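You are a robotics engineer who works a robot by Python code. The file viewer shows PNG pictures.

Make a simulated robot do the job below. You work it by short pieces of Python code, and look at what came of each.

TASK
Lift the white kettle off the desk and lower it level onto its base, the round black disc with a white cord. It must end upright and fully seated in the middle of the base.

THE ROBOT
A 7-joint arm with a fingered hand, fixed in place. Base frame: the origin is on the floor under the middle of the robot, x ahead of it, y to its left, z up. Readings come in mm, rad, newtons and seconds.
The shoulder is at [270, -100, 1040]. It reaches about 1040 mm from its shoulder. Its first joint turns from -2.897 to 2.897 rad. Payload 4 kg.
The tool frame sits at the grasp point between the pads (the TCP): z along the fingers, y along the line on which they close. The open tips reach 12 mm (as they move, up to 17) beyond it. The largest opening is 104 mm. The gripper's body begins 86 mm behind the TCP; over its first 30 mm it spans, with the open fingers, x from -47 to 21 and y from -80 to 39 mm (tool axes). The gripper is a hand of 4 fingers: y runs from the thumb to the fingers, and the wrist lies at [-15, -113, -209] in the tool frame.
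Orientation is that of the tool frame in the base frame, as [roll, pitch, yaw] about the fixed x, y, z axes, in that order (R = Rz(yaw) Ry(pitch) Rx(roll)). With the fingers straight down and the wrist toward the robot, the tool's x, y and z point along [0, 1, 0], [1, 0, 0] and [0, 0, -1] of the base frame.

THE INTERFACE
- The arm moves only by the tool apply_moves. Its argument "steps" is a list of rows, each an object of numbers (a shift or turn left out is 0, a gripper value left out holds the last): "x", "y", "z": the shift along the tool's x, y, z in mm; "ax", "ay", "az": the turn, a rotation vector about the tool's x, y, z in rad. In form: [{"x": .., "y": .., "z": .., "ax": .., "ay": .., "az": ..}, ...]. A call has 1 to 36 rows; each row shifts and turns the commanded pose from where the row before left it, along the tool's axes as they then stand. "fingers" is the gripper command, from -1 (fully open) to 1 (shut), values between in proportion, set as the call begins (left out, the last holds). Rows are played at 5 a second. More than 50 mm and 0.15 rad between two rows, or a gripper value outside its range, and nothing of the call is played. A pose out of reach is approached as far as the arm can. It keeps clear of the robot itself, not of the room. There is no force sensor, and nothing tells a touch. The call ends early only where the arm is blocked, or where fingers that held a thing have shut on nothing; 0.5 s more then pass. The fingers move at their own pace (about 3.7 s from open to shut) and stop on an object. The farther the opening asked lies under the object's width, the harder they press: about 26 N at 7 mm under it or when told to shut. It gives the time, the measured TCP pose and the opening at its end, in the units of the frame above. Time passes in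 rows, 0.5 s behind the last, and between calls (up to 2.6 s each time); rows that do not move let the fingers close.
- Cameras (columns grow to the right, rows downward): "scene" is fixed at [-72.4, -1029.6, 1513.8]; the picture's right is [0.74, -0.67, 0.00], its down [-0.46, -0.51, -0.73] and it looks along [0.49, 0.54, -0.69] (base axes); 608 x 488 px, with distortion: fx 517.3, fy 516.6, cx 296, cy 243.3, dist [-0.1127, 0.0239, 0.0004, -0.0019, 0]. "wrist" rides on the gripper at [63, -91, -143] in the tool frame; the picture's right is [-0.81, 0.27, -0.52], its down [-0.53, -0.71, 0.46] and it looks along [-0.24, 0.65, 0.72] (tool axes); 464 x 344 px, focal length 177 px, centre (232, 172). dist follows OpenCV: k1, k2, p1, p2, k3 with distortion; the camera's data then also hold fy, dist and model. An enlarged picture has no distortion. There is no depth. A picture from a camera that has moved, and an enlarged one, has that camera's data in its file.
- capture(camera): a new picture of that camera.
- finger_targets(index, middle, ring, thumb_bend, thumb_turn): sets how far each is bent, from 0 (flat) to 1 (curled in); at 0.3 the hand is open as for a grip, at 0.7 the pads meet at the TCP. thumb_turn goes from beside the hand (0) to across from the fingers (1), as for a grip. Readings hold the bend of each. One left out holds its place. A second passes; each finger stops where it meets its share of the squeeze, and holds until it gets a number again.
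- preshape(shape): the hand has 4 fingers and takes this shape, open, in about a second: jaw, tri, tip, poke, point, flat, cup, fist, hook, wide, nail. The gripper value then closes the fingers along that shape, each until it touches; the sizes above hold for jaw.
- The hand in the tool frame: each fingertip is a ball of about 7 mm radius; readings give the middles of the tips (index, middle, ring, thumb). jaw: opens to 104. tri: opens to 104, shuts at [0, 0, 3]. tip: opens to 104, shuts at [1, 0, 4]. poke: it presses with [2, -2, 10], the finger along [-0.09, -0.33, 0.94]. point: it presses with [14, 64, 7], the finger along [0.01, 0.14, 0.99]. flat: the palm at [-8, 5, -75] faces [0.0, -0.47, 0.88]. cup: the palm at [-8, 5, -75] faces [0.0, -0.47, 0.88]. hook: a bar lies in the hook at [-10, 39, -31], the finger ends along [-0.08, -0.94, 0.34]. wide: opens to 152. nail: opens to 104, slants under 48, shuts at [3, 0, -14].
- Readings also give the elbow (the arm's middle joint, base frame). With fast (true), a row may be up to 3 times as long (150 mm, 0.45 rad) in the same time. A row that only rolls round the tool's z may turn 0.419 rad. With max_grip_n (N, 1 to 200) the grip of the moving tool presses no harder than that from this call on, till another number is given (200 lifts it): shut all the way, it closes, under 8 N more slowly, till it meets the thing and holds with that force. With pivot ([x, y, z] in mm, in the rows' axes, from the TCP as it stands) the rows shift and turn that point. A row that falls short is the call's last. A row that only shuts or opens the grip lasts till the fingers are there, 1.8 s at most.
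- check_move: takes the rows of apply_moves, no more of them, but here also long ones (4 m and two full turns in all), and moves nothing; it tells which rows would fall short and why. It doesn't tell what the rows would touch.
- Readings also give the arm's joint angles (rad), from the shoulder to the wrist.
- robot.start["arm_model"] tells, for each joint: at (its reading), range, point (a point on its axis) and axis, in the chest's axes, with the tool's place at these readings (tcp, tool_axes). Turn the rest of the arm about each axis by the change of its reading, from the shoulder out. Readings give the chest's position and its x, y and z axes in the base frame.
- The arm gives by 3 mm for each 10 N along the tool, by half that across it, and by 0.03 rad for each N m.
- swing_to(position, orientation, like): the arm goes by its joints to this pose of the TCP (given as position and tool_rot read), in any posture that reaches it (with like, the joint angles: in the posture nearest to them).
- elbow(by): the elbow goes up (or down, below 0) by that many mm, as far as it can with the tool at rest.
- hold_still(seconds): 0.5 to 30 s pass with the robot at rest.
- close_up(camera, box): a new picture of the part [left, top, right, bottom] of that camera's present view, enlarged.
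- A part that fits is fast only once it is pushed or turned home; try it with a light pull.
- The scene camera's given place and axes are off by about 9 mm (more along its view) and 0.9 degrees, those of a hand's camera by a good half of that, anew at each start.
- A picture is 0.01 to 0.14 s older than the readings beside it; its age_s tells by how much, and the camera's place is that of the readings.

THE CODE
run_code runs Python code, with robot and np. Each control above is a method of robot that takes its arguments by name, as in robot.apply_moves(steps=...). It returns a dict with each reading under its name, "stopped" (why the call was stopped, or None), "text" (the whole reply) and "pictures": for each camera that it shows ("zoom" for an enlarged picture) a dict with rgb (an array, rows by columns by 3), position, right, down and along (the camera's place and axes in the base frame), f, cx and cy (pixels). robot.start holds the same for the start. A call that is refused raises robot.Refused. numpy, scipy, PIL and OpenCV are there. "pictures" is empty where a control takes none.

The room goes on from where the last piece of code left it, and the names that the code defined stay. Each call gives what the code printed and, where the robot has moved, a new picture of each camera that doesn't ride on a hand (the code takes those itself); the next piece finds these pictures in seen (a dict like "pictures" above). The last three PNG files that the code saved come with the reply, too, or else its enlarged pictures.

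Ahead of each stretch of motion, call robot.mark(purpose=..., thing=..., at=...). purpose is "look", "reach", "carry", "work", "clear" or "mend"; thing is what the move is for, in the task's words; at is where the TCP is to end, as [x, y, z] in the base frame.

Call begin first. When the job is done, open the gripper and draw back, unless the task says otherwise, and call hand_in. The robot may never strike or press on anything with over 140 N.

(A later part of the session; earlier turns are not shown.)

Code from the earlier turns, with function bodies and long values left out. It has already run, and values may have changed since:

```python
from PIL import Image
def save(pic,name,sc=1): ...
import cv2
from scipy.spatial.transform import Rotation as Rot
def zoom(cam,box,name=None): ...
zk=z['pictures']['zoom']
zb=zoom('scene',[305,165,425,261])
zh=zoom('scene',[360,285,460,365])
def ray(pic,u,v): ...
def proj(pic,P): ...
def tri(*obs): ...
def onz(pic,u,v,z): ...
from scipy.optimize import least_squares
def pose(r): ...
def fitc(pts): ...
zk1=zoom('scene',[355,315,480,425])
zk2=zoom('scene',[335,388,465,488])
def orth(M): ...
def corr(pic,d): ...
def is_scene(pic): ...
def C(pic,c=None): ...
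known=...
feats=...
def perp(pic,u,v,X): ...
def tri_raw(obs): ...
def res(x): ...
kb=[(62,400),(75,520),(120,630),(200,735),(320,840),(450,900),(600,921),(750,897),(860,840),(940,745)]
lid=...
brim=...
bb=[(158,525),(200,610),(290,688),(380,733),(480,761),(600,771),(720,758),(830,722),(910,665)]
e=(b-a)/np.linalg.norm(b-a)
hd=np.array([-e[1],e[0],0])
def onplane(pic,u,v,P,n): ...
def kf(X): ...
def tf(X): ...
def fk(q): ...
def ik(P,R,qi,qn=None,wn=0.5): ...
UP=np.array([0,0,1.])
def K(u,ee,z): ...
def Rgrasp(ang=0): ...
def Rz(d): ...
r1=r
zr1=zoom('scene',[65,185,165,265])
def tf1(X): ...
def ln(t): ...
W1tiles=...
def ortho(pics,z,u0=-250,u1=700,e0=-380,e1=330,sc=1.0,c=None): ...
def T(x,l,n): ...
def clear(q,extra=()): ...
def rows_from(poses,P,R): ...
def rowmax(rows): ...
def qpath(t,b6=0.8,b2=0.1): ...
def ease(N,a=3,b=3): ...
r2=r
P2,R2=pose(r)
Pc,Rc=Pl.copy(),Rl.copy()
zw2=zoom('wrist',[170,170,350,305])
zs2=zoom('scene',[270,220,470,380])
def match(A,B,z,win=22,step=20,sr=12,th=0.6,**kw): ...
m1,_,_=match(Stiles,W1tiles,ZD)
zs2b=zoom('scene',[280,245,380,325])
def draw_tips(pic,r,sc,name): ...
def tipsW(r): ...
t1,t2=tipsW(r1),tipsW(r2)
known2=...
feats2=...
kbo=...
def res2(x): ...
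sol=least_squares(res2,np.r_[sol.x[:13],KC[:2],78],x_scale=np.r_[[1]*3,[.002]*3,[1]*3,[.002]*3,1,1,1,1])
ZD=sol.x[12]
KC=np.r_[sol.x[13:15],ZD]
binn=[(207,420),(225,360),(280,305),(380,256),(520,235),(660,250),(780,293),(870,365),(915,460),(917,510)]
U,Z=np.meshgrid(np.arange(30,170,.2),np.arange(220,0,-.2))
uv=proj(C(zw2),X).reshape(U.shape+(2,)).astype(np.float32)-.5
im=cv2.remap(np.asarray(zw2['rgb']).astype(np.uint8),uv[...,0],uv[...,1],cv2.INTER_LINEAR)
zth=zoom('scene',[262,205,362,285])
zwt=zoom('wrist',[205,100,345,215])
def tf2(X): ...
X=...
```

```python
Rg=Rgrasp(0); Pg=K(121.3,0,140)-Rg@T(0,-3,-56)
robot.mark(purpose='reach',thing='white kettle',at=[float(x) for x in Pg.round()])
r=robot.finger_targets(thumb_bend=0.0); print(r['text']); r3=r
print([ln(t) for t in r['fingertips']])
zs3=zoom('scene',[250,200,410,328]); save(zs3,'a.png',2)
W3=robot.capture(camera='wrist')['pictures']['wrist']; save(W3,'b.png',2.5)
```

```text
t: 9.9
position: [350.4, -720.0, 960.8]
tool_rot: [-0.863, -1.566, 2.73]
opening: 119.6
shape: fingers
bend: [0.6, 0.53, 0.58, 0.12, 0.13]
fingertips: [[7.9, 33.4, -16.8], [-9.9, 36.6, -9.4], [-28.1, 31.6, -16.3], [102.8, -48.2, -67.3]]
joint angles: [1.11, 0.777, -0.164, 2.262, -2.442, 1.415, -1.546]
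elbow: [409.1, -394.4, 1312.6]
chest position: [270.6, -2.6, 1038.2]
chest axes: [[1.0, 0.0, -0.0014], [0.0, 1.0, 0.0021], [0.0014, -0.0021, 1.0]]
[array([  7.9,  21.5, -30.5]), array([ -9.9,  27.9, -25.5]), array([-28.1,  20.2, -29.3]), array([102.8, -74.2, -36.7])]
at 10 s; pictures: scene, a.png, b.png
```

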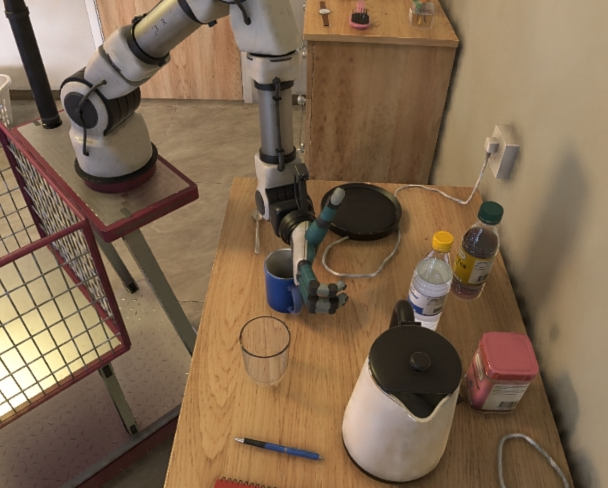

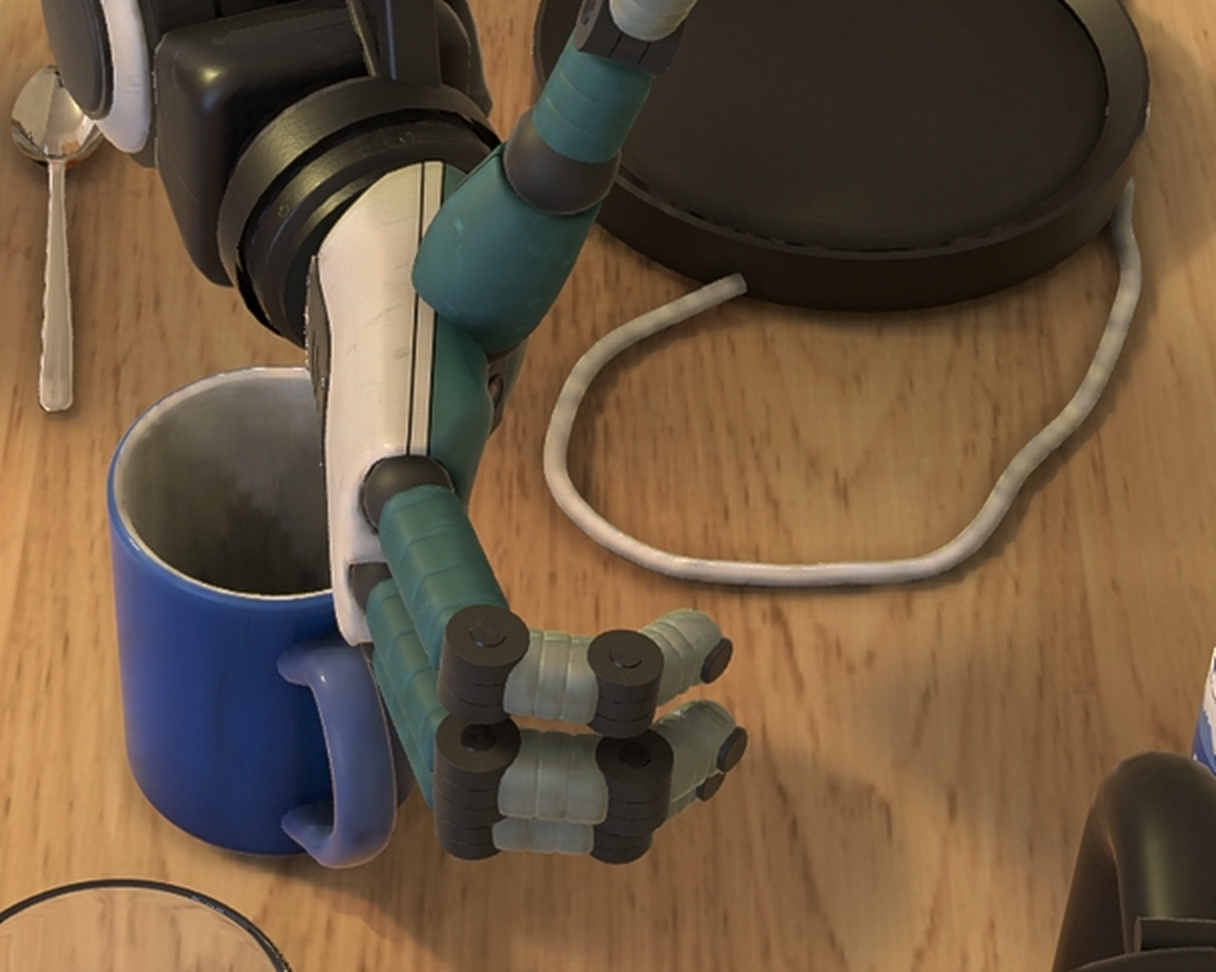

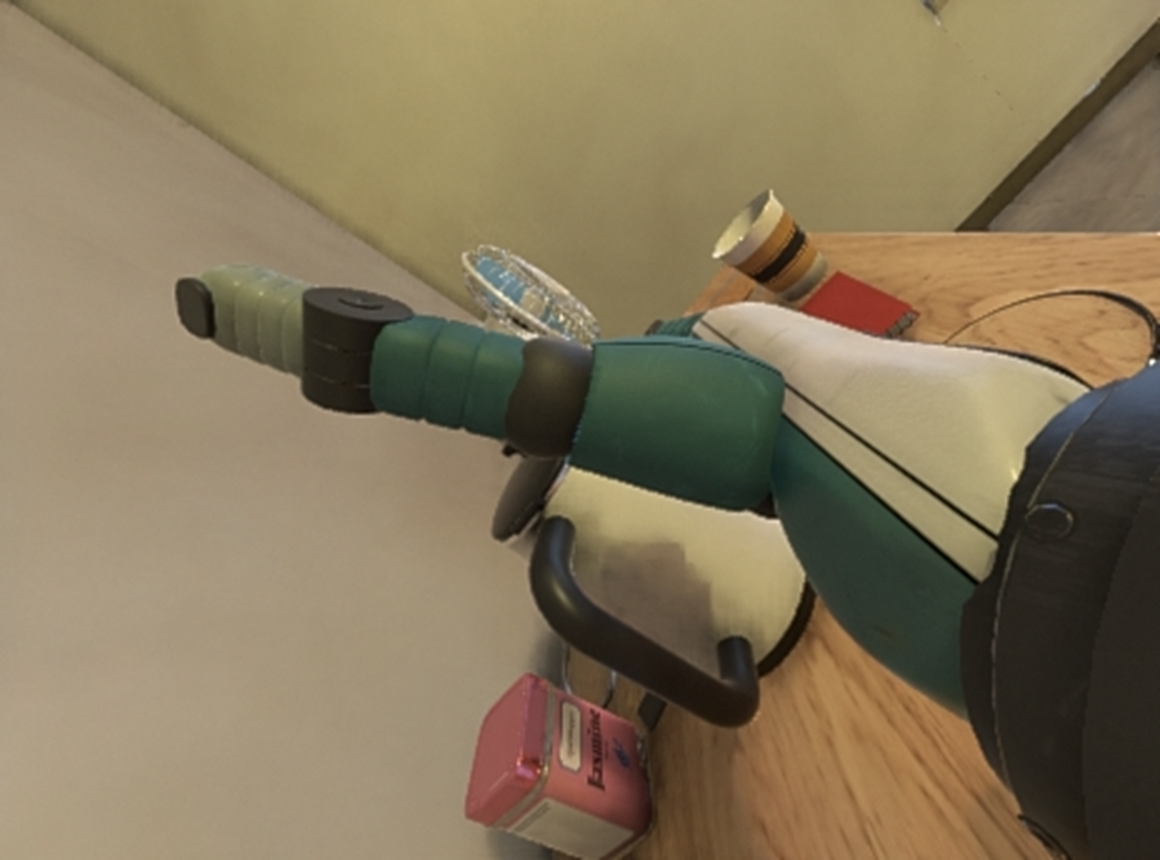

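```python
sil=[(zk2,175/2,0),(zk2,135/2,100/2),(zk2,1135/2,20/2),(zk2,1105/2,200/2),(zk2,1075/2,340/2),(zk1,165/2,355/2),(zk1,100/2,515/2),(zk1,50/2,640/2),(W1tiles[3],660/2,354/2),(W1tiles[3],560/2,390/2),(zw2,262/3,368/3),(zw2,322/3,413/3)]
def rsil(x):
    out=[]
    for a,u,v in sil:
        o,d=ray(C(a),u,v); zz=np.arange(5,197,1.); X=o+np.outer((ZD+zz-o[2])/d[2],d)
        out.append(np.min(np.linalg.norm(X[:,:2]-KC[:2],axis=1)-(x[0]+x[1]*(zz-130)/100+x[2]*((zz-130)/100)**2)))
    return np.r_[out,0.1*x[2]]
so=least_squares(rsil,[66,-10,0]); print(so.x,so.fun); bodyr=so.x
def RH(ang=0,pitch=0):
    R=Rgrasp(ang); n=R@T(0,0,1); return Rot.from_rotvec(n*np.radians(pitch)).as_matrix()@R   # pitch>0: fingers down
print(RH(0,10)@T(0,1,0))
hline=[(60,176),(78,177.5),(95,178)]+[(95+26*np.sin(a),152+26*np.cos(a)) for a in np.linspace(0.2,1.5,6)]+[(121+(150-z_)*0.055,z_) for z_ in range(150,60,-4)]+[(118,52),(105,43),(90,37)]
fing=[[(9,-11.5,-84),(9,29.6,-68),(8.5,32.9,-42.6),(7.9,21.5,-30.5)],[(-10,-7,-87),(-10,37.3,-68.8),(-10,39.9,-40),(-9.9,27.9,-25.5)],[(-30,-14,-87),(-29,29.7,-68.9),(-29,33,-42),(-28.1,20.2,-29.3)]]
fp=np.array([T(*(np.array(a)+(np.array(b)-np.array(a))*t)) for f in fing for a,b in zip(f,f[1:]) for t in np.linspace(0,1,8)])
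def fclear(P,R):
    X=P+fp@R.T; H=np.array([K(u,0,z_) for u,z_ in hline])
    zz=X[:,2]-ZD
    return round(np.min(np.linalg.norm(X[:,None]-H[None],axis=2))-20,1), round(np.min(np.linalg.norm(X[:,:2]-KC[:2],axis=1)-(bodyr[0]+bodyr[1]*(zz-130)/100))-8.3,1)
objs={'water':(K(222,66,0),34,215),'tea':(K(310,168,0),34,205),'tin':(K(75,163,0),52,120),'glass':(K(104,-202,0),41,100),'mug':(K(264,-180,0),42,96),'mugh':(K(205,-165,0),15,85)}
hand_sph=[(T(-10,28,-30),26),(T(-10,30,-65),30),(T(100,-74,-37),10),(T(50,-70,-57),14),(T(-30,-20,-88),20),(T(-30,-65,-88),22),(T(-10,-95,-90),35),(np.array([-14,-74,-154]),45),(np.array([-14,-116,-210]),60),(np.array([63,-91,-143]),28)]
off=P2-Pc; 
b0=ln(Rc.T@(K(121.3,0,0)-(Pc+off))); print(b0)
# lb, nb, z0, ang, pitch
wp=np.array([[b0[1],b0[2],-b0[0],0,0],[8,28,156,-7,4],[0,0,141,-11,5],[-3,-28,141,-6,2.5],[-3,-55.5,141,0,0]])
from scipy.interpolate import PchipInterpolator
sp=PchipInterpolator([0,0.27,0.5,0.75,1],wp)
def hp(w_):
    R=RH(w_[3],w_[4]); return K(121.3,0,w_[2])-R@T(0,w_[0],w_[1]),R
q=np.array(r3['joint angles']); poses=[]
for f in ease(16,2,3):
    P,R=hp(sp(f)); poses.append((P-off,R)); q,er=ik(P,R,q)
    print(sp(f).round(1),q.round(2),fclear(P,R),{k:round(v) for k,v in clear(q).items()})
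rows=rows_from(poses,Pc,Rc); print(rowmax(rows)); print(robot.check_move(steps=rows)['text'])
print([ (P+R@np.array(t)).round() for t in r3['fingertips']])
```

```text
[ 67.117 -12.639  -1.357] [-0.165 -0.078  0.092  0.161 -0.289  0.573 -0.144 -0.383  0.652  0.259 -0.279 -0.4   -0.136]
[-0.699 -0.694 -0.174]
[-200.    18.3   63. ]
[ 17.3  59.7 194.8  -0.7   0.5] [ 1.1   0.79 -0.15  2.24 -2.41  1.4  -1.57] (np.float64(66.0), np.float64(72.2)) {'water': 131, 'tea': 249, 'tin': 188, 'glass': 55, 'mug': 34, 'mugh': 59}
[ 15.4  53.2 184.8  -2.2   1.4] [ 1.1   0.81 -0.14  2.2  -2.36  1.38 -1.58] (np.float64(59.1), np.float64(67.2)) {'water': 126, 'tea': 239, 'tin': 179, 'glass': 51, 'mug': 29, 'mugh': 51}
[ 12.5  43.5 171.7  -4.2   2.7] [ 1.09  0.84 -0.12  2.16 -2.31  1.36 -1.6 ] (np.float64(50.3), np.float64(59.8)) {'water': 113, 'tea': 223, 'tin': 167, 'glass': 49, 'mug': 24, 'mugh': 43}
[  9.8  34.  161.1  -6.    3.6] [ 1.09  0.87 -0.11  2.11 -2.25  1.34 -1.62] (np.float64(42.0), np.float64(52.5)) {'water': 98, 'tea': 209, 'tin': 156, 'glass': 49, 'mug': 19, 'mugh': 41}
[  7.   24.7 153.6  -7.6   4.2] [ 1.09  0.89 -0.09  2.06 -2.21  1.33 -1.65] (np.float64(34.1), np.float64(45.4)) {'water': 86, 'tea': 196, 'tin': 146, 'glass': 51, 'mug': 19, 'mugh': 43}
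[  4.   15.5 147.   -9.3   4.6] [ 1.09  0.91 -0.08  2.01 -2.16  1.32 -1.68] (np.float64(27.1), np.float64(38.3)) {'water': 74, 'tea': 182, 'tin': 137, 'glass': 55, 'mug': 23, 'mugh': 48}
[  1.4   6.6 142.3 -10.6   4.9] [ 1.09  0.93 -0.08  1.97 -2.13  1.31 -1.71] (np.float64(19.9), np.float64(31.3)) {'water': 64, 'tea': 170, 'tin': 128, 'glass': 61, 'mug': 29, 'mugh': 55}
[ -0.3  -2.2 141.  -10.9   5. ] [ 1.09  0.94 -0.08  1.93 -2.12  1.3  -1.73] (np.float64(13.4), np.float64(24.7)) {'water': 57, 'tea': 162, 'tin': 119, 'glass': 68, 'mug': 33, 'mugh': 63}
[ -1.6 -10.6 141.   -9.9   4.4] [ 1.09  0.95 -0.08  1.92 -2.14  1.29 -1.73] (np.float64(8.2), np.float64(17.9)) {'water': 52, 'tea': 157, 'tin': 111, 'glass': 76, 'mug': 33, 'mugh': 69}
[ -2.6 -18.8 141.   -8.1   3.5] [ 1.09  0.96 -0.09  1.9  -2.18  1.29 -1.73] (np.float64(5.0), np.float64(11.6)) {'water': 47, 'tea': 154, 'tin': 102, 'glass': 84, 'mug': 29, 'mugh': 72}
[ -3.  -27.  141.   -6.2   2.6] [ 1.09  0.97 -0.1   1.89 -2.22  1.29 -1.72] (np.float64(3.8), np.float64(6.9)) {'water': 42, 'tea': 151, 'tin': 92, 'glass': 89, 'mug': 26, 'mugh': 72}
[ -3.  -35.2 141.   -4.5   1.9] [ 1.09  0.98 -0.11  1.88 -2.25  1.29 -1.72] (np.float64(4.8), np.float64(4.2)) {'water': 36, 'tea': 147, 'tin': 83, 'glass': 95, 'mug': 25, 'mugh': 73}
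[ -3.  -43.3 141.   -2.8   1.1] [ 1.09  0.99 -0.11  1.87 -2.28  1.29 -1.71] (np.float64(7.6), np.float64(3.1)) {'water': 31, 'tea': 144, 'tin': 74, 'glass': 102, 'mug': 24, 'mugh': 75}
[ -3.  -49.4 141.   -1.4   0.6] [ 1.09  1.   -0.12  1.86 -2.31  1.29 -1.71] (np.float64(9.1), np.float64(3.4)) {'water': 28, 'tea': 141, 'tin': 68, 'glass': 107, 'mug': 23, 'mugh': 76}
[ -3.  -53.5 141.   -0.5   0.2] [ 1.09  1.   -0.12  1.85 -2.33  1.29 -1.71] (np.float64(5.3), np.float64(3.9)) {'water': 25, 'tea': 139, 'tin': 63, 'glass': 111, 'mug': 23, 'mugh': 77}
[ -3.  -55.5 141.    0.    0. ] [ 1.08  1.   -0.13  1.85 -2.33  1.29 -1.7 ] (np.float64(3.4), np.float64(4.2)) {'water': 24, 'tea': 139, 'tin': 61, 'glass': 112, 'mug': 23, 'mugh': 77}
(np.float64(16.499117537484242), np.float64(0.04086508349941585))
every row is in reach
fingertips at the last pose, as now bent (base frame): [[382.0, -812.0, 910.0], [381.0, -820.0, 892.0], [385.0, -813.0, 874.0], [445.0, -741.0, 1005.0]]
[array([ 382., -813.,  910.]), array([ 381., -821.,  892.]), array([ 384., -813.,  874.]), array([ 446., -741., 1005.])]
at 10 s; pictures: scene
```

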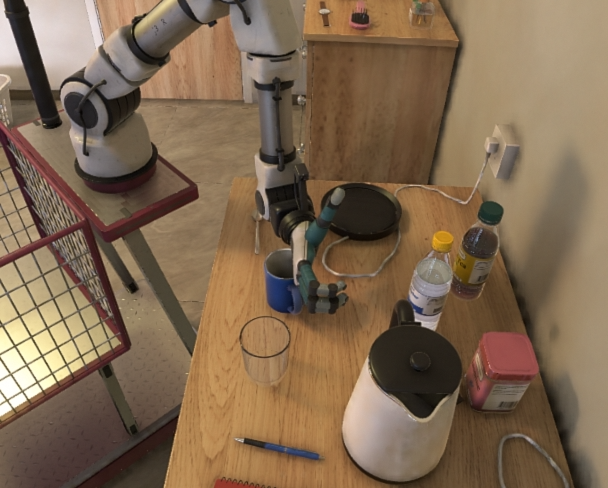

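```python
robot.mark(purpose='reach',thing='white kettle',at=[float(x) for x in P.round()])
r=robot.apply_moves(steps=rows); print(r['text']); r4=r; P4,R4=pose(r)
Pc,Rc=poses[-1]
print(P4-P,Rot.from_matrix(R4@R.T).as_rotvec(), ln(R4.T@(K(121.3,0,141)-P4)))
W4=robot.capture(camera='wrist')['pictures']['wrist']; save(W4,'w4.png',2.5)
zs4=zoom('scene',[345,255,465,351]); save(zs4,'zs4.png',2)
zk4=zoom('scene',[355,315,480,425])
def g(p_): return cv2.cvtColor(np.asarray(p_['rgb']).astype(np.uint8),cv2.COLOR_RGB2GRAY).astype(np.float32)
print(cv2.phaseCorrelate(g(zk1)[140:,80:480],g(zk4)[140:,80:480]))
```

```text
t: 13.4
position: [418.0, -819.5, 902.2]
tool_rot: [0.424, -1.568, 1.437]
opening: 124.3
shape: fingers
bend: [0.6, 0.53, 0.58, 0.04, 0.13]
fingertips: [[7.9, 33.4, -16.8], [-9.9, 36.6, -9.4], [-28.1, 31.6, -16.3], [101.6, -54.5, -70.1]]
joint angles: [1.08, 0.998, -0.134, 1.859, -2.334, 1.292, -1.695]
elbow: [442.2, -433.3, 1236.8]
joints allow a turn about the tool's z of: [3.142, -3.316]
chest position: [271.2, -1.9, 1038.3]
chest axes: [[1.0, 0.0, -0.0015], [0.0, 1.0, 0.0024], [0.0015, -0.0024, 1.0]]
[-0.716 -0.271  0.082] [-0.003  0.    -0.001] [  0.   -3.6 -55.2]
((-0.07456170514669225, -0.06825496962818534), 0.9895047988891602)
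at 13 s; pictures: scene, w4.png, zs4.png
```

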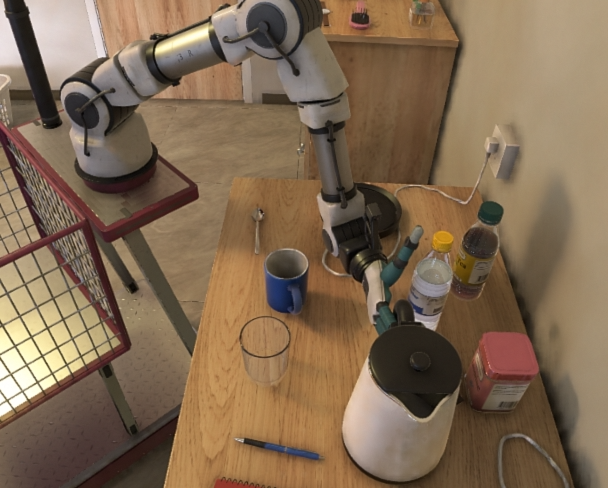

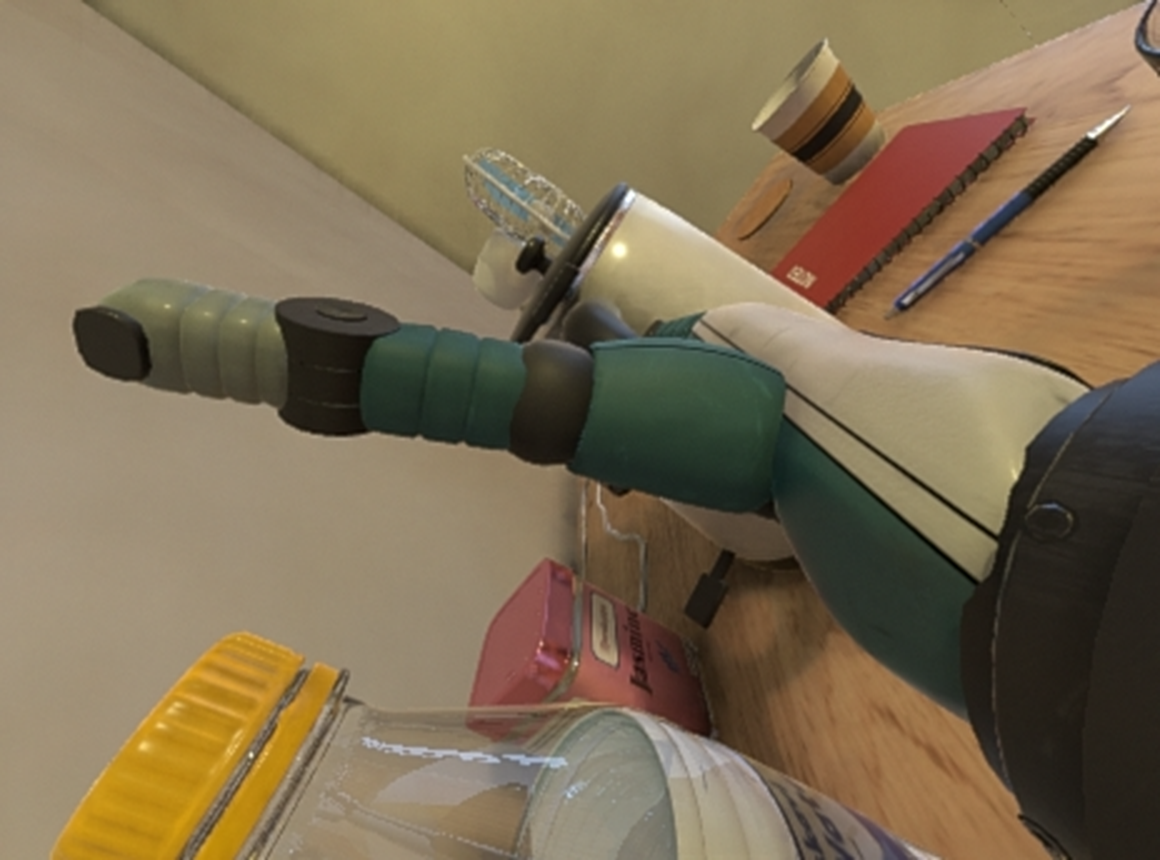

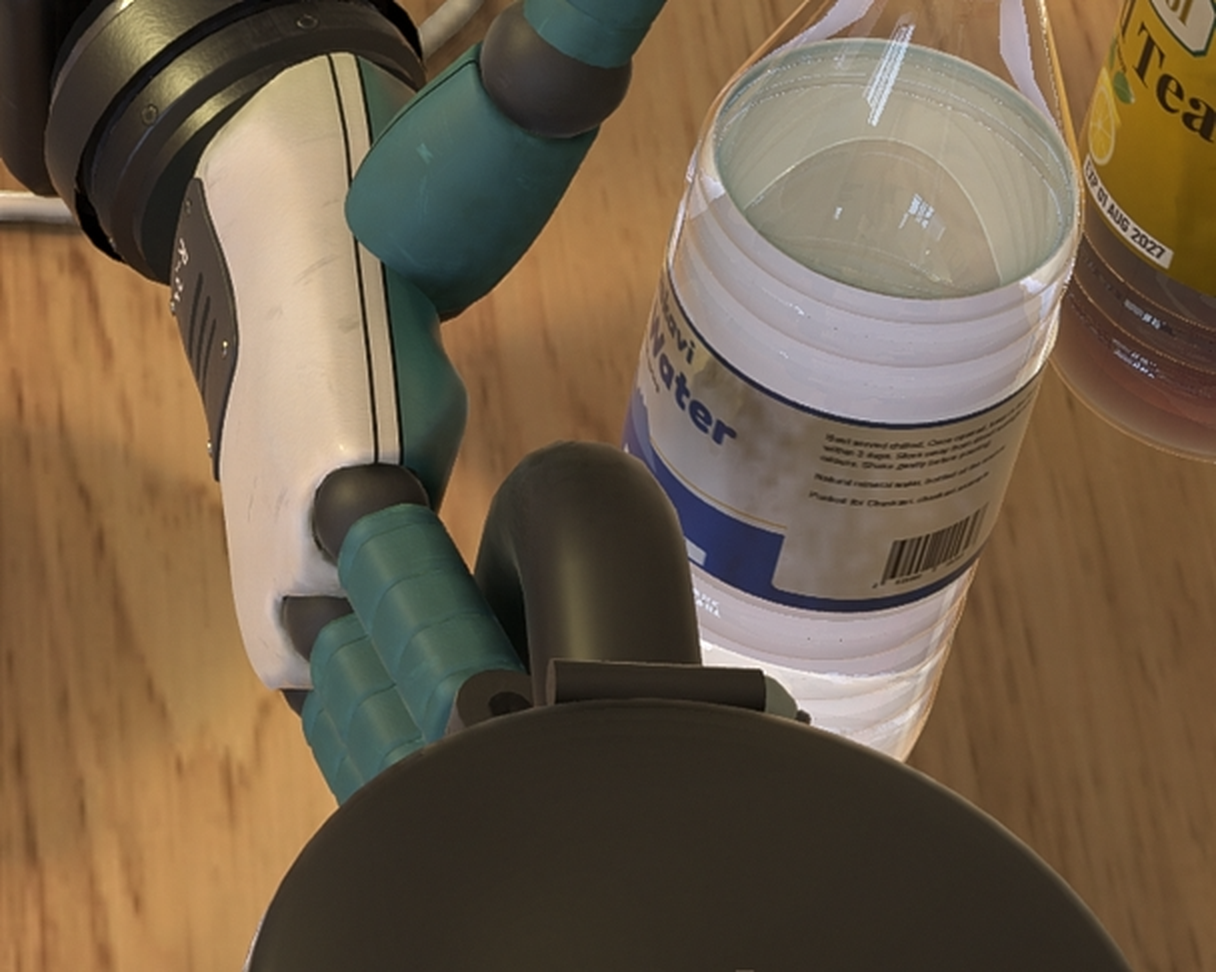

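```python
W4tiles=[zoom('wrist',b) for b in ([344,30,464,120],[344,80,464,170],[290,230,430,335])]
zw4=zoom('wrist',[190,55,320,152]); zw4b=zoom('wrist',[240,180,360,270])
robot.mark(purpose='reach',thing='white kettle',at=[float(x) for x in P4.round()])
r=robot.finger_targets(index=1.0,middle=1.0,ring=1.0); print(r['text']); r5=r
print([ln(t) for t in r['fingertips']])
zs5=zoom('scene',[345,255,465,351]); save(zs5,'zs5.png',2)
zw5=zoom('wrist',[160,60,420,270]); save(zw5,'zw5.png',2.5)
```

```text
t: 14.7
position: [417.5, -819.5, 901.7]
tool_rot: [0.56, -1.57, 1.305]
opening: 103.6
shape: fingers
bend: [0.82, 0.79, 0.81, 0.04, 0.13]
fingertips: [[7.3, 5.7, -30.2], [-10.3, 4.8, -25.0], [-27.1, 0.4, -30.0], [101.6, -54.5, -70.1]]
joint angles: [1.082, 0.998, -0.134, 1.861, -2.339, 1.29, -1.689]
elbow: [442.2, -433.3, 1236.8]
chest position: [271.1, -2.0, 1038.3]
chest axes: [[1.0, 0.0, -0.0015], [0.0, 1.0, 0.0025], [0.0015, -0.0025, 1.0]]
[array([  7.3,  -9.2, -29.3]), array([-10.3,  -7.5, -24.3]), array([-27.1, -13.8, -26.6]), array([101.6, -81.1, -36.2])]
at 15 s; pictures: scene, zs5.png, zw5.png
```

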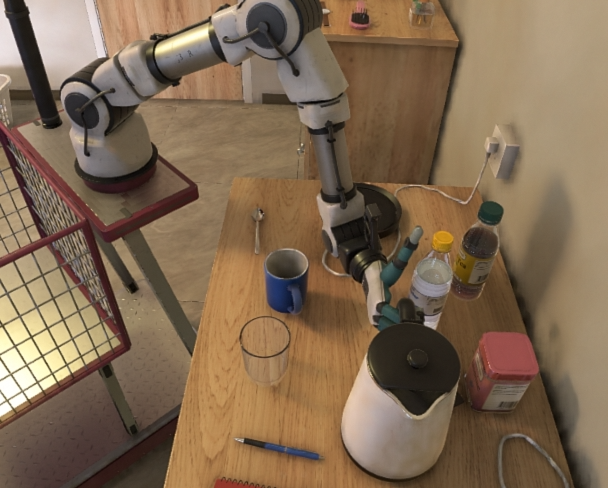

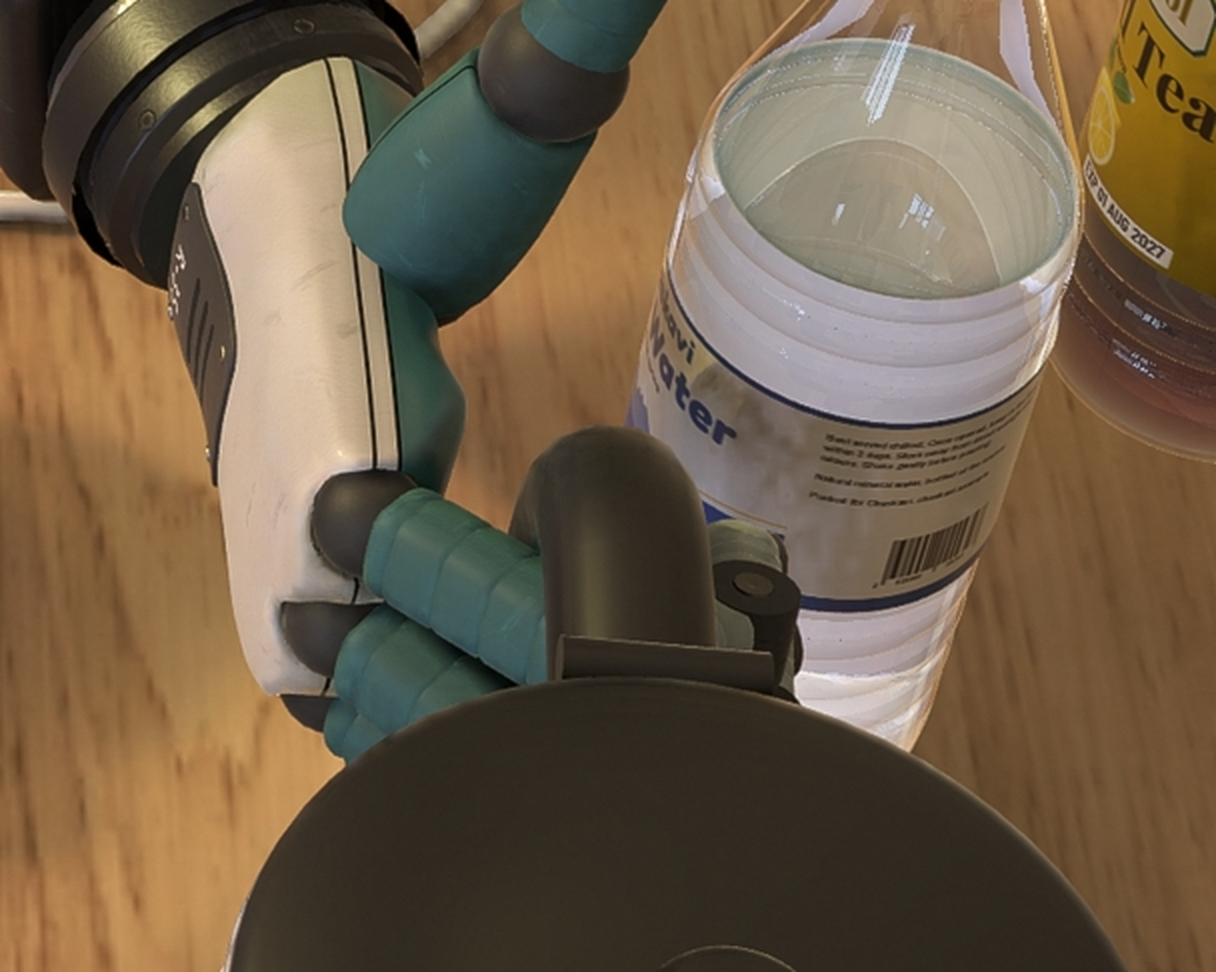

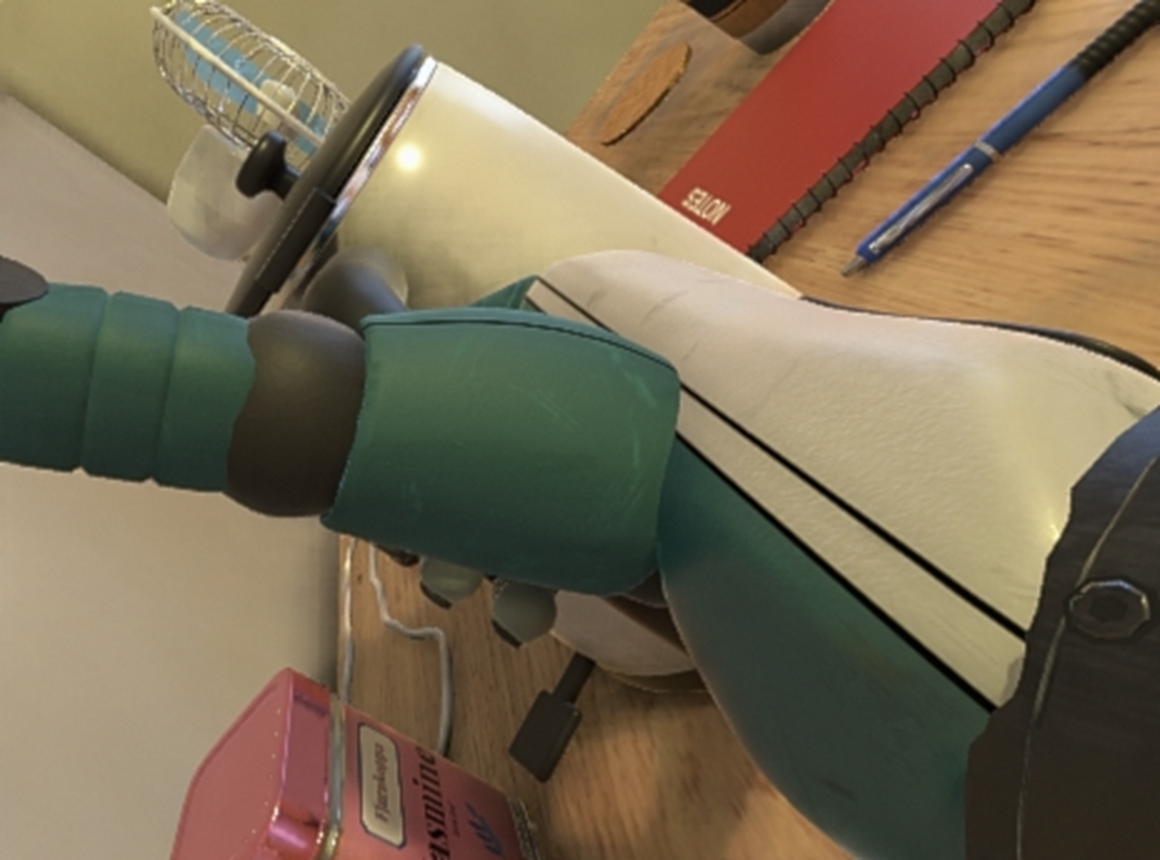

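```python
c=robot.capture(camera='wrist'); print(c.keys(),c['text'])
zs6=zoom('scene',[345,255,465,351]); save(zs6,'zs5.png',2)
zw6=zoom('wrist',[160,60,420,270]); save(zw6,'zw5.png',2.5)
print(robot.check_move(steps=[{'x':0.0}])['text'])
```

```text
dict_keys(['stopped', 'text', 'taken', 'pictures']) taken
every row is in reach
fingertips at the last pose, as now bent (base frame): [[406.0, -790.0, 909.0], [408.0, -795.0, 892.0], [410.0, -788.0, 875.0], [450.0, -736.0, 1004.0]]
at 15 s; pictures: scene, zs5.png, zw5.png
```

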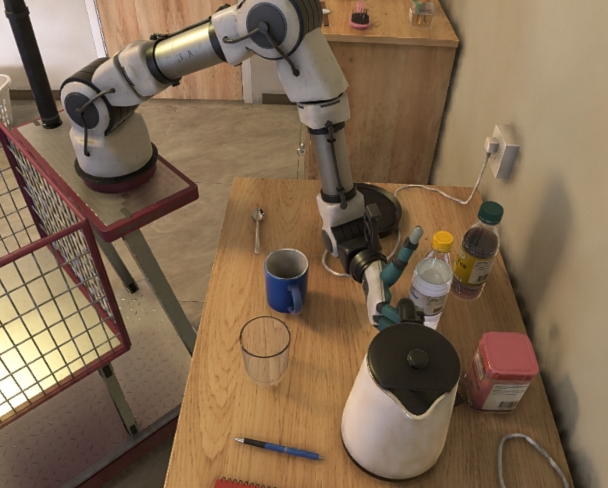

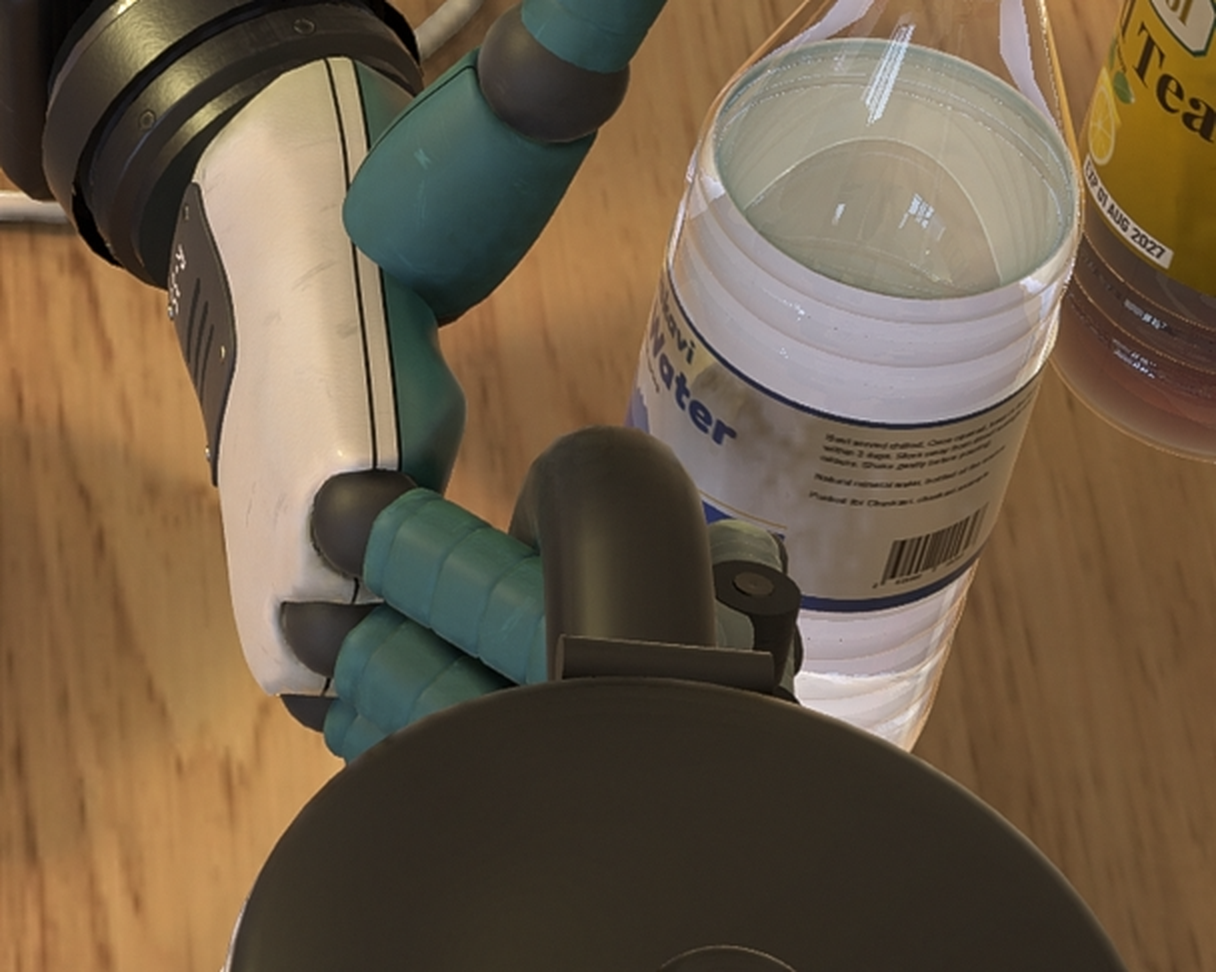

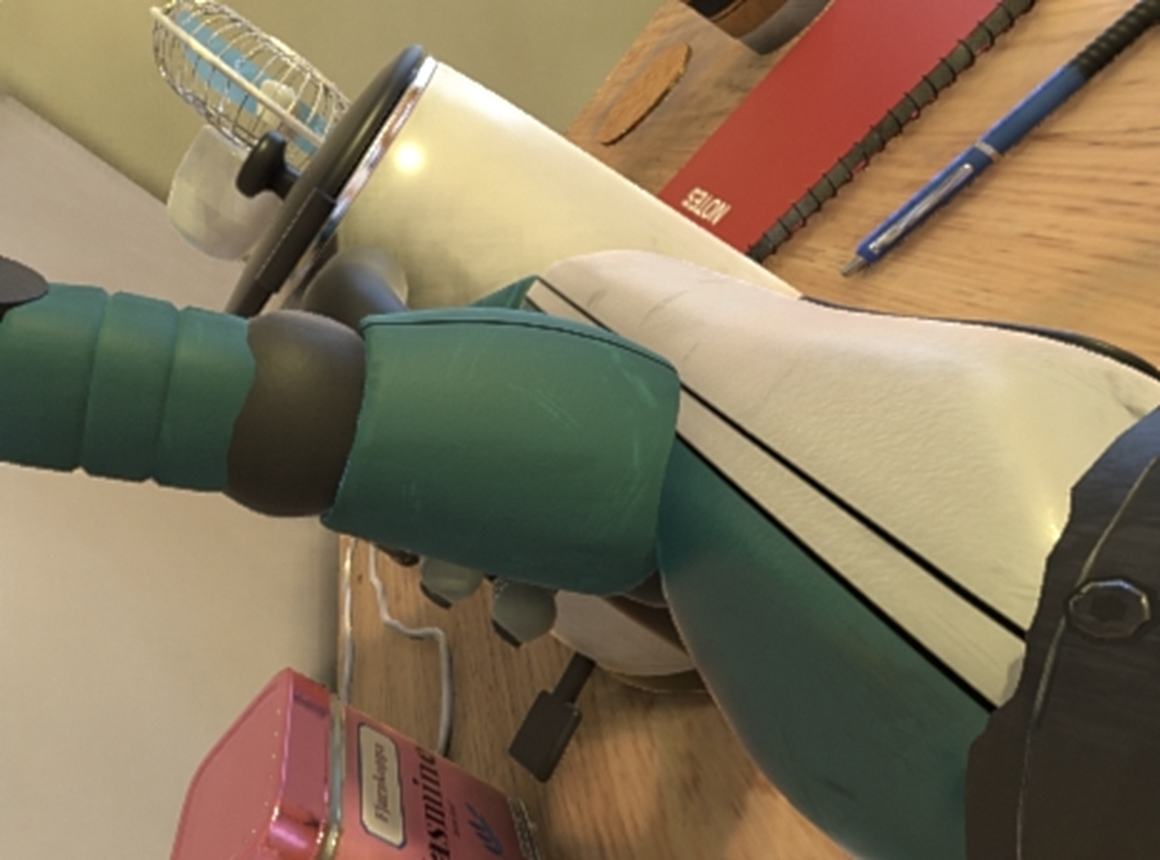

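```python
d=Rc@T(0,12,6)
poses=[(Pc+d*f,Rc) for f in ease(6,1,1)]
rows=rows_from(poses,Pc,Rc)
robot.mark(purpose='reach',thing='white kettle',at=[float(x) for x in (Pc+d+off).round()])
r=robot.apply_moves(steps=rows); print(r['text']); r6=r; Pc,Rc=poses[-1]
print([ln(t) for t in r['fingertips']]); print(pose(r)[0]-Pc-off)
zs6=zoom('scene',[345,255,465,351]); save(zs6,'zs5.png',2)
zw6=zoom('wrist',[160,60,420,270]); save(zw6,'zw5.png',2.5)
def tips_now():
    import re,ast
    t=robot.check_move(steps=[{'x':0.0}])['text']; a=np.array(ast.literal_eval(t[t.index('[['):t.index(']]')+2]))
    return [ln(Rc.T@(x-Pc-off)) for x in a]
print(tips_now())
```

```text
t: 16.4
position: [413.8, -831.4, 902.4]
tool_rot: [0.583, -1.563, 1.274]
opening: 90.4
shape: fingers
bend: [0.96, 1.0, 1.0, 0.04, 0.13]
fingertips: [[11.4, -5.2, -52.1], [-10.4, -9.3, -61.1], [-25.0, -9.6, -65.4], [101.6, -54.5, -70.1]]
joint angles: [1.103, 1.009, -0.127, 1.826, -2.346, 1.281, -1.712]
elbow: [436.8, -441.4, 1233.1]
joints allow a turn about the tool's z of: [3.142, -3.316]
chest position: [271.2, -2.0, 1038.3]
chest axes: [[1.0, 0.0, -0.0016], [0.0, 1.0, 0.0026], [0.0016, -0.0026, 1.0]]
[array([ 11.4, -29.1, -43.5]), array([-10.4, -37. , -49.5]), array([-25. , -39.3, -53.2]), array([101.6, -81.1, -36.2])]
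[-0.625  0.539  0.282]
[array([ 10.9, -29.9, -43.5]), array([-10.1, -36.2, -48.5]), array([-25.1, -39. , -52.7]), array([101.9, -80.8, -36.6])]
at 16 s; pictures: scene, zs5.png, zw5.png
```

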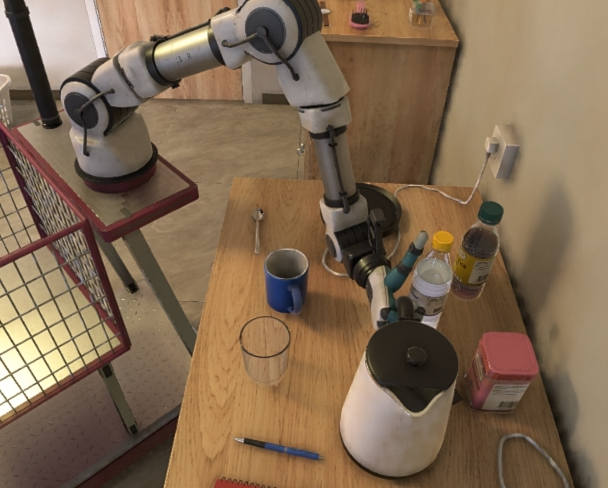

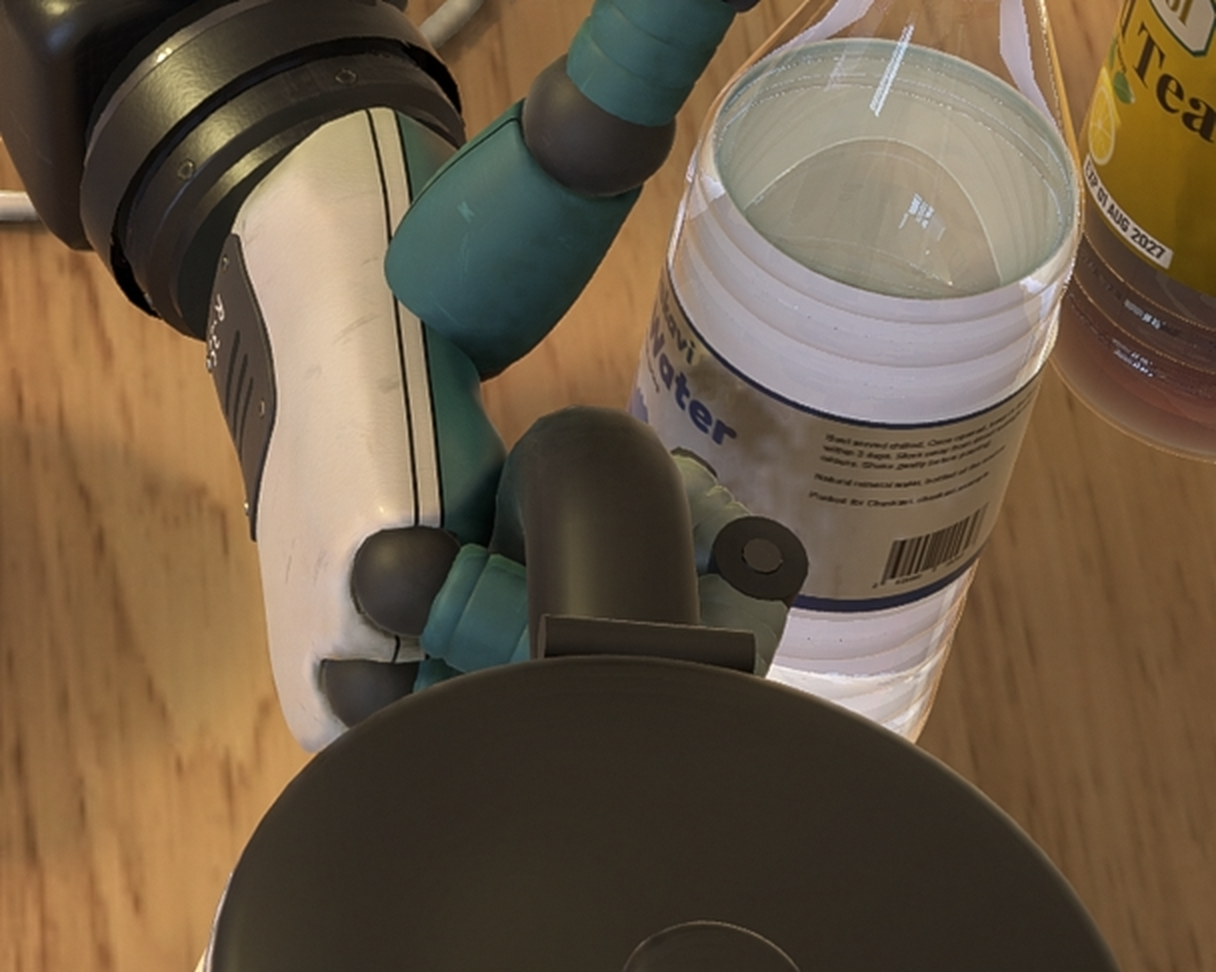

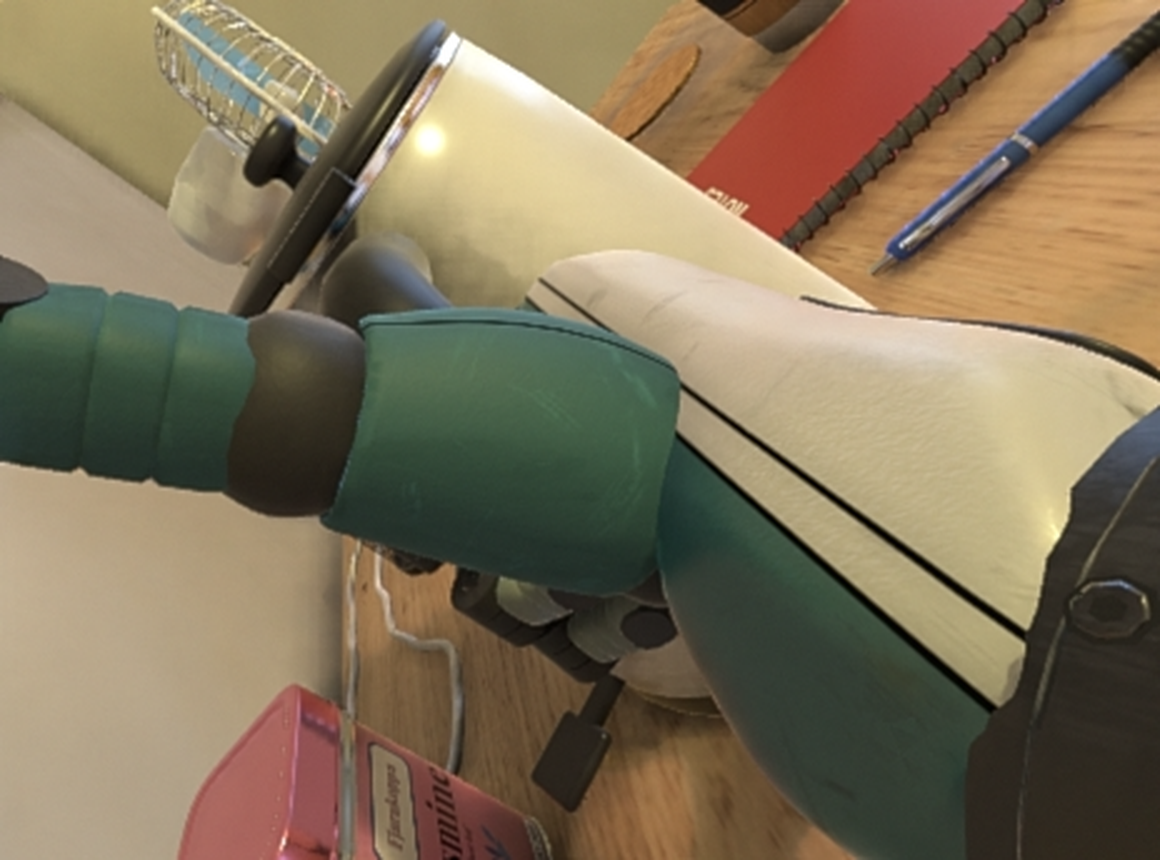

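```python
from scipy.ndimage import map_coordinates, gaussian_filter
# kettle frame (right handed): a=hd, b=-e, c=up
RK0=np.array([hd,-e,UP]).T; PK0=KC.copy()
def rb(z_): t=(z_-130)/100; return bodyr[0]+bodyr[1]*t+bodyr[2]*t*t
lf=[RK0.T@(onz(C(zk1),u/2,v/2,ZD+199)-KC) for u,v in [(345,663),(885,690)]]
def contours(P,R,cam):
    c=R.T@(cam-P); az=np.arctan2(c[1],c[0]); dist=np.hypot(c[0],c[1]); out=[]
    def circ(r_,z_,a0,a1,n,cx=0): a=np.linspace(a0,a1,n); return np.c_[cx+r_*np.cos(a),r_*np.sin(a),np.full(n,z_)]
    out.append(('bottom',circ(78.3,0,az-1.3,az+1.3,30)))
    for sg in (1,-1):
        zz=np.linspace(45,175,20); sl=(rb(zz+.5)-rb(zz-.5)); ca=(rb(zz)+sl*(c[2]-zz))/dist; a=az+sg*np.arccos(ca)
        out.append(('side%d'%sg,np.c_[rb(zz)*np.cos(a),rb(zz)*np.sin(a),zz]))
    out.append(('lidA',circ(59.2,199.4,0.55,2.0,16))); out.append(('lidB',circ(59.2,199.4,-0.45,-2.0,16)))
    out.append(('front',lf[0]+np.outer(np.linspace(0.05,.95,14),lf[1]-lf[0])))
    return out
def kfit(pics,P,R,ranges=(14,8,4,3),skip=(),pts=(),name=None):
    for sr in ranges:
        obs=[]
        for pic in pics:
            pc=C(pic); im=np.sqrt(np.asarray(pic['rgb']).astype(float)); im=np.stack([gaussian_filter(im[...,k],0.7) for k in range(3)],-1)
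            for nm,M in contours(P,R,pc['position']):
                if nm in skip: continue
                uv=proj(pc,P+M@R.T); t=np.gradient(uv,axis=0); t/=np.linalg.norm(t,axis=1)[:,None]; nn=np.c_[-t[:,1],t[:,0]]
                for m,a,b,tt_ in zip(M,uv,nn,t):
                    if not(sr<a[0]<im.shape[1]-sr and sr<a[1]<im.shape[0]-sr): continue
                    ss=np.arange(-sr,sr+.01,.25); pr=0
                    for k_ in (-2,0,2):
                        xy=a+np.outer(ss,b)+k_*tt_-.5; pr=pr+np.stack([map_coordinates(im[...,k],[xy[:,1],xy[:,0]],order=1) for k in range(3)],-1)/3
                    if nm=='front': gq=-np.gradient(np.gradient(gaussian_filter(pr.sum(1),3)))*10
                    else: gq=np.linalg.norm(np.gradient(gaussian_filter(pr,(2,0)),axis=0),axis=1)
                    i=np.argmax(gq*np.exp(-.5*(ss/sr)**2))
                    if gq[i]>0.04: obs.append((pc,m,a+ss[i]*b,b,pic))
        def f(x):
            R_=Rot.from_rotvec(x[3:]/150).as_matrix()@R; P_=P+x[:3]
            r_=[(proj(pc,P_+R_@m)[0]-a)@b for pc,m,a,b,_ in obs]
            for pic,u,v,m in pts: r_+=list(3*(proj(C(pic),P_+R_@np.array(m))[0]-[u,v]))
            return np.r_[r_,x*0.02]
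        so=least_squares(f,np.zeros(6),loss='soft_l1' if sr>4 else 'cauchy',f_scale=1.0 if not pts else 2.0)
        P=P+so.x[:3]; R=Rot.from_rotvec(so.x[3:]/150).as_matrix()@R
    if name:
        pic=pics[0]; im=cv2.resize(np.asarray(pic['rgb']).astype(np.uint8),None,fx=2,fy=2,interpolation=cv2.INTER_CUBIC)
        for nm,M in contours(P,R,C(pic)['position'])+[('p',np.array(list(KP.values())))]:
            for a in proj(C(pic),P+M@R.T)*2: cv2.circle(im,(int(a[0]),int(a[1])),2,(0,255,0),-1)
        Image.fromarray(im).save(name)
    print('bottom',kf(P),P.round(1),'tilt to +u, +e (deg)',np.degrees([R[:,2]@hd,R[:,2]@e]).round(2),'yaw',round(np.degrees(np.arctan2(R[1,0],R[0,0])),1),'med res',round(np.median(abs(so.fun)),2),len(obs))
    return P,R
KP={'knob':(-11.9,-0.2,220.2),'h-':(62.3,14.4,198.1),'h+':(62.6,-13.9,198),'sw':(53.3,-114.2,22),'spout':tuple(RK0.T@(onplane(C(zk1),650/2,940/2,KC,e)-KC))}
print(KP['spout'])
_=kfit([zk],PK0,RK0,name='a.png')
zk6=zoom('scene',[310,280,510,488])
PK6,RK6=kfit([zk6],PK0+hd*6-e*3,RK0,name='b.png')
P6,R6=pose(r6)
for k,m in KP.items(): print(k,proj(C(zw6),PK6+RK6@np.array(m))*2.5)
print('bar in hand',ln(R6.T@(PK6+RK6@[121.3,0,141]-P6)))
```

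```text
(np.float64(-81.04476568859053), np.float64(4.205295399424434e-14), np.float64(197.1941335162037))
bottom [ 8.7  3.3 -5.1] [ 304.2 -859.4  756. ] tilt to +u, +e (deg) [-1.45 -0.72] yaw 44.5 med res 0.48 116
bottom [16.2 -0.4 -5.3] [ 306.9 -851.5  755.8] tilt to +u, +e (deg) [-1.5  -0.66] yaw 41.6 med res 0.5 116
knob [[281.768 160.748]]
h- [[351.696 184.993]]
h+ [[283.933 284.021]]
sw [[534.765 797.022]]
spout [[350.013 185.991]]
bar in hand [ -2.  -27.1 -56. ]
at 16 s; pictures: a.png, b.png
```

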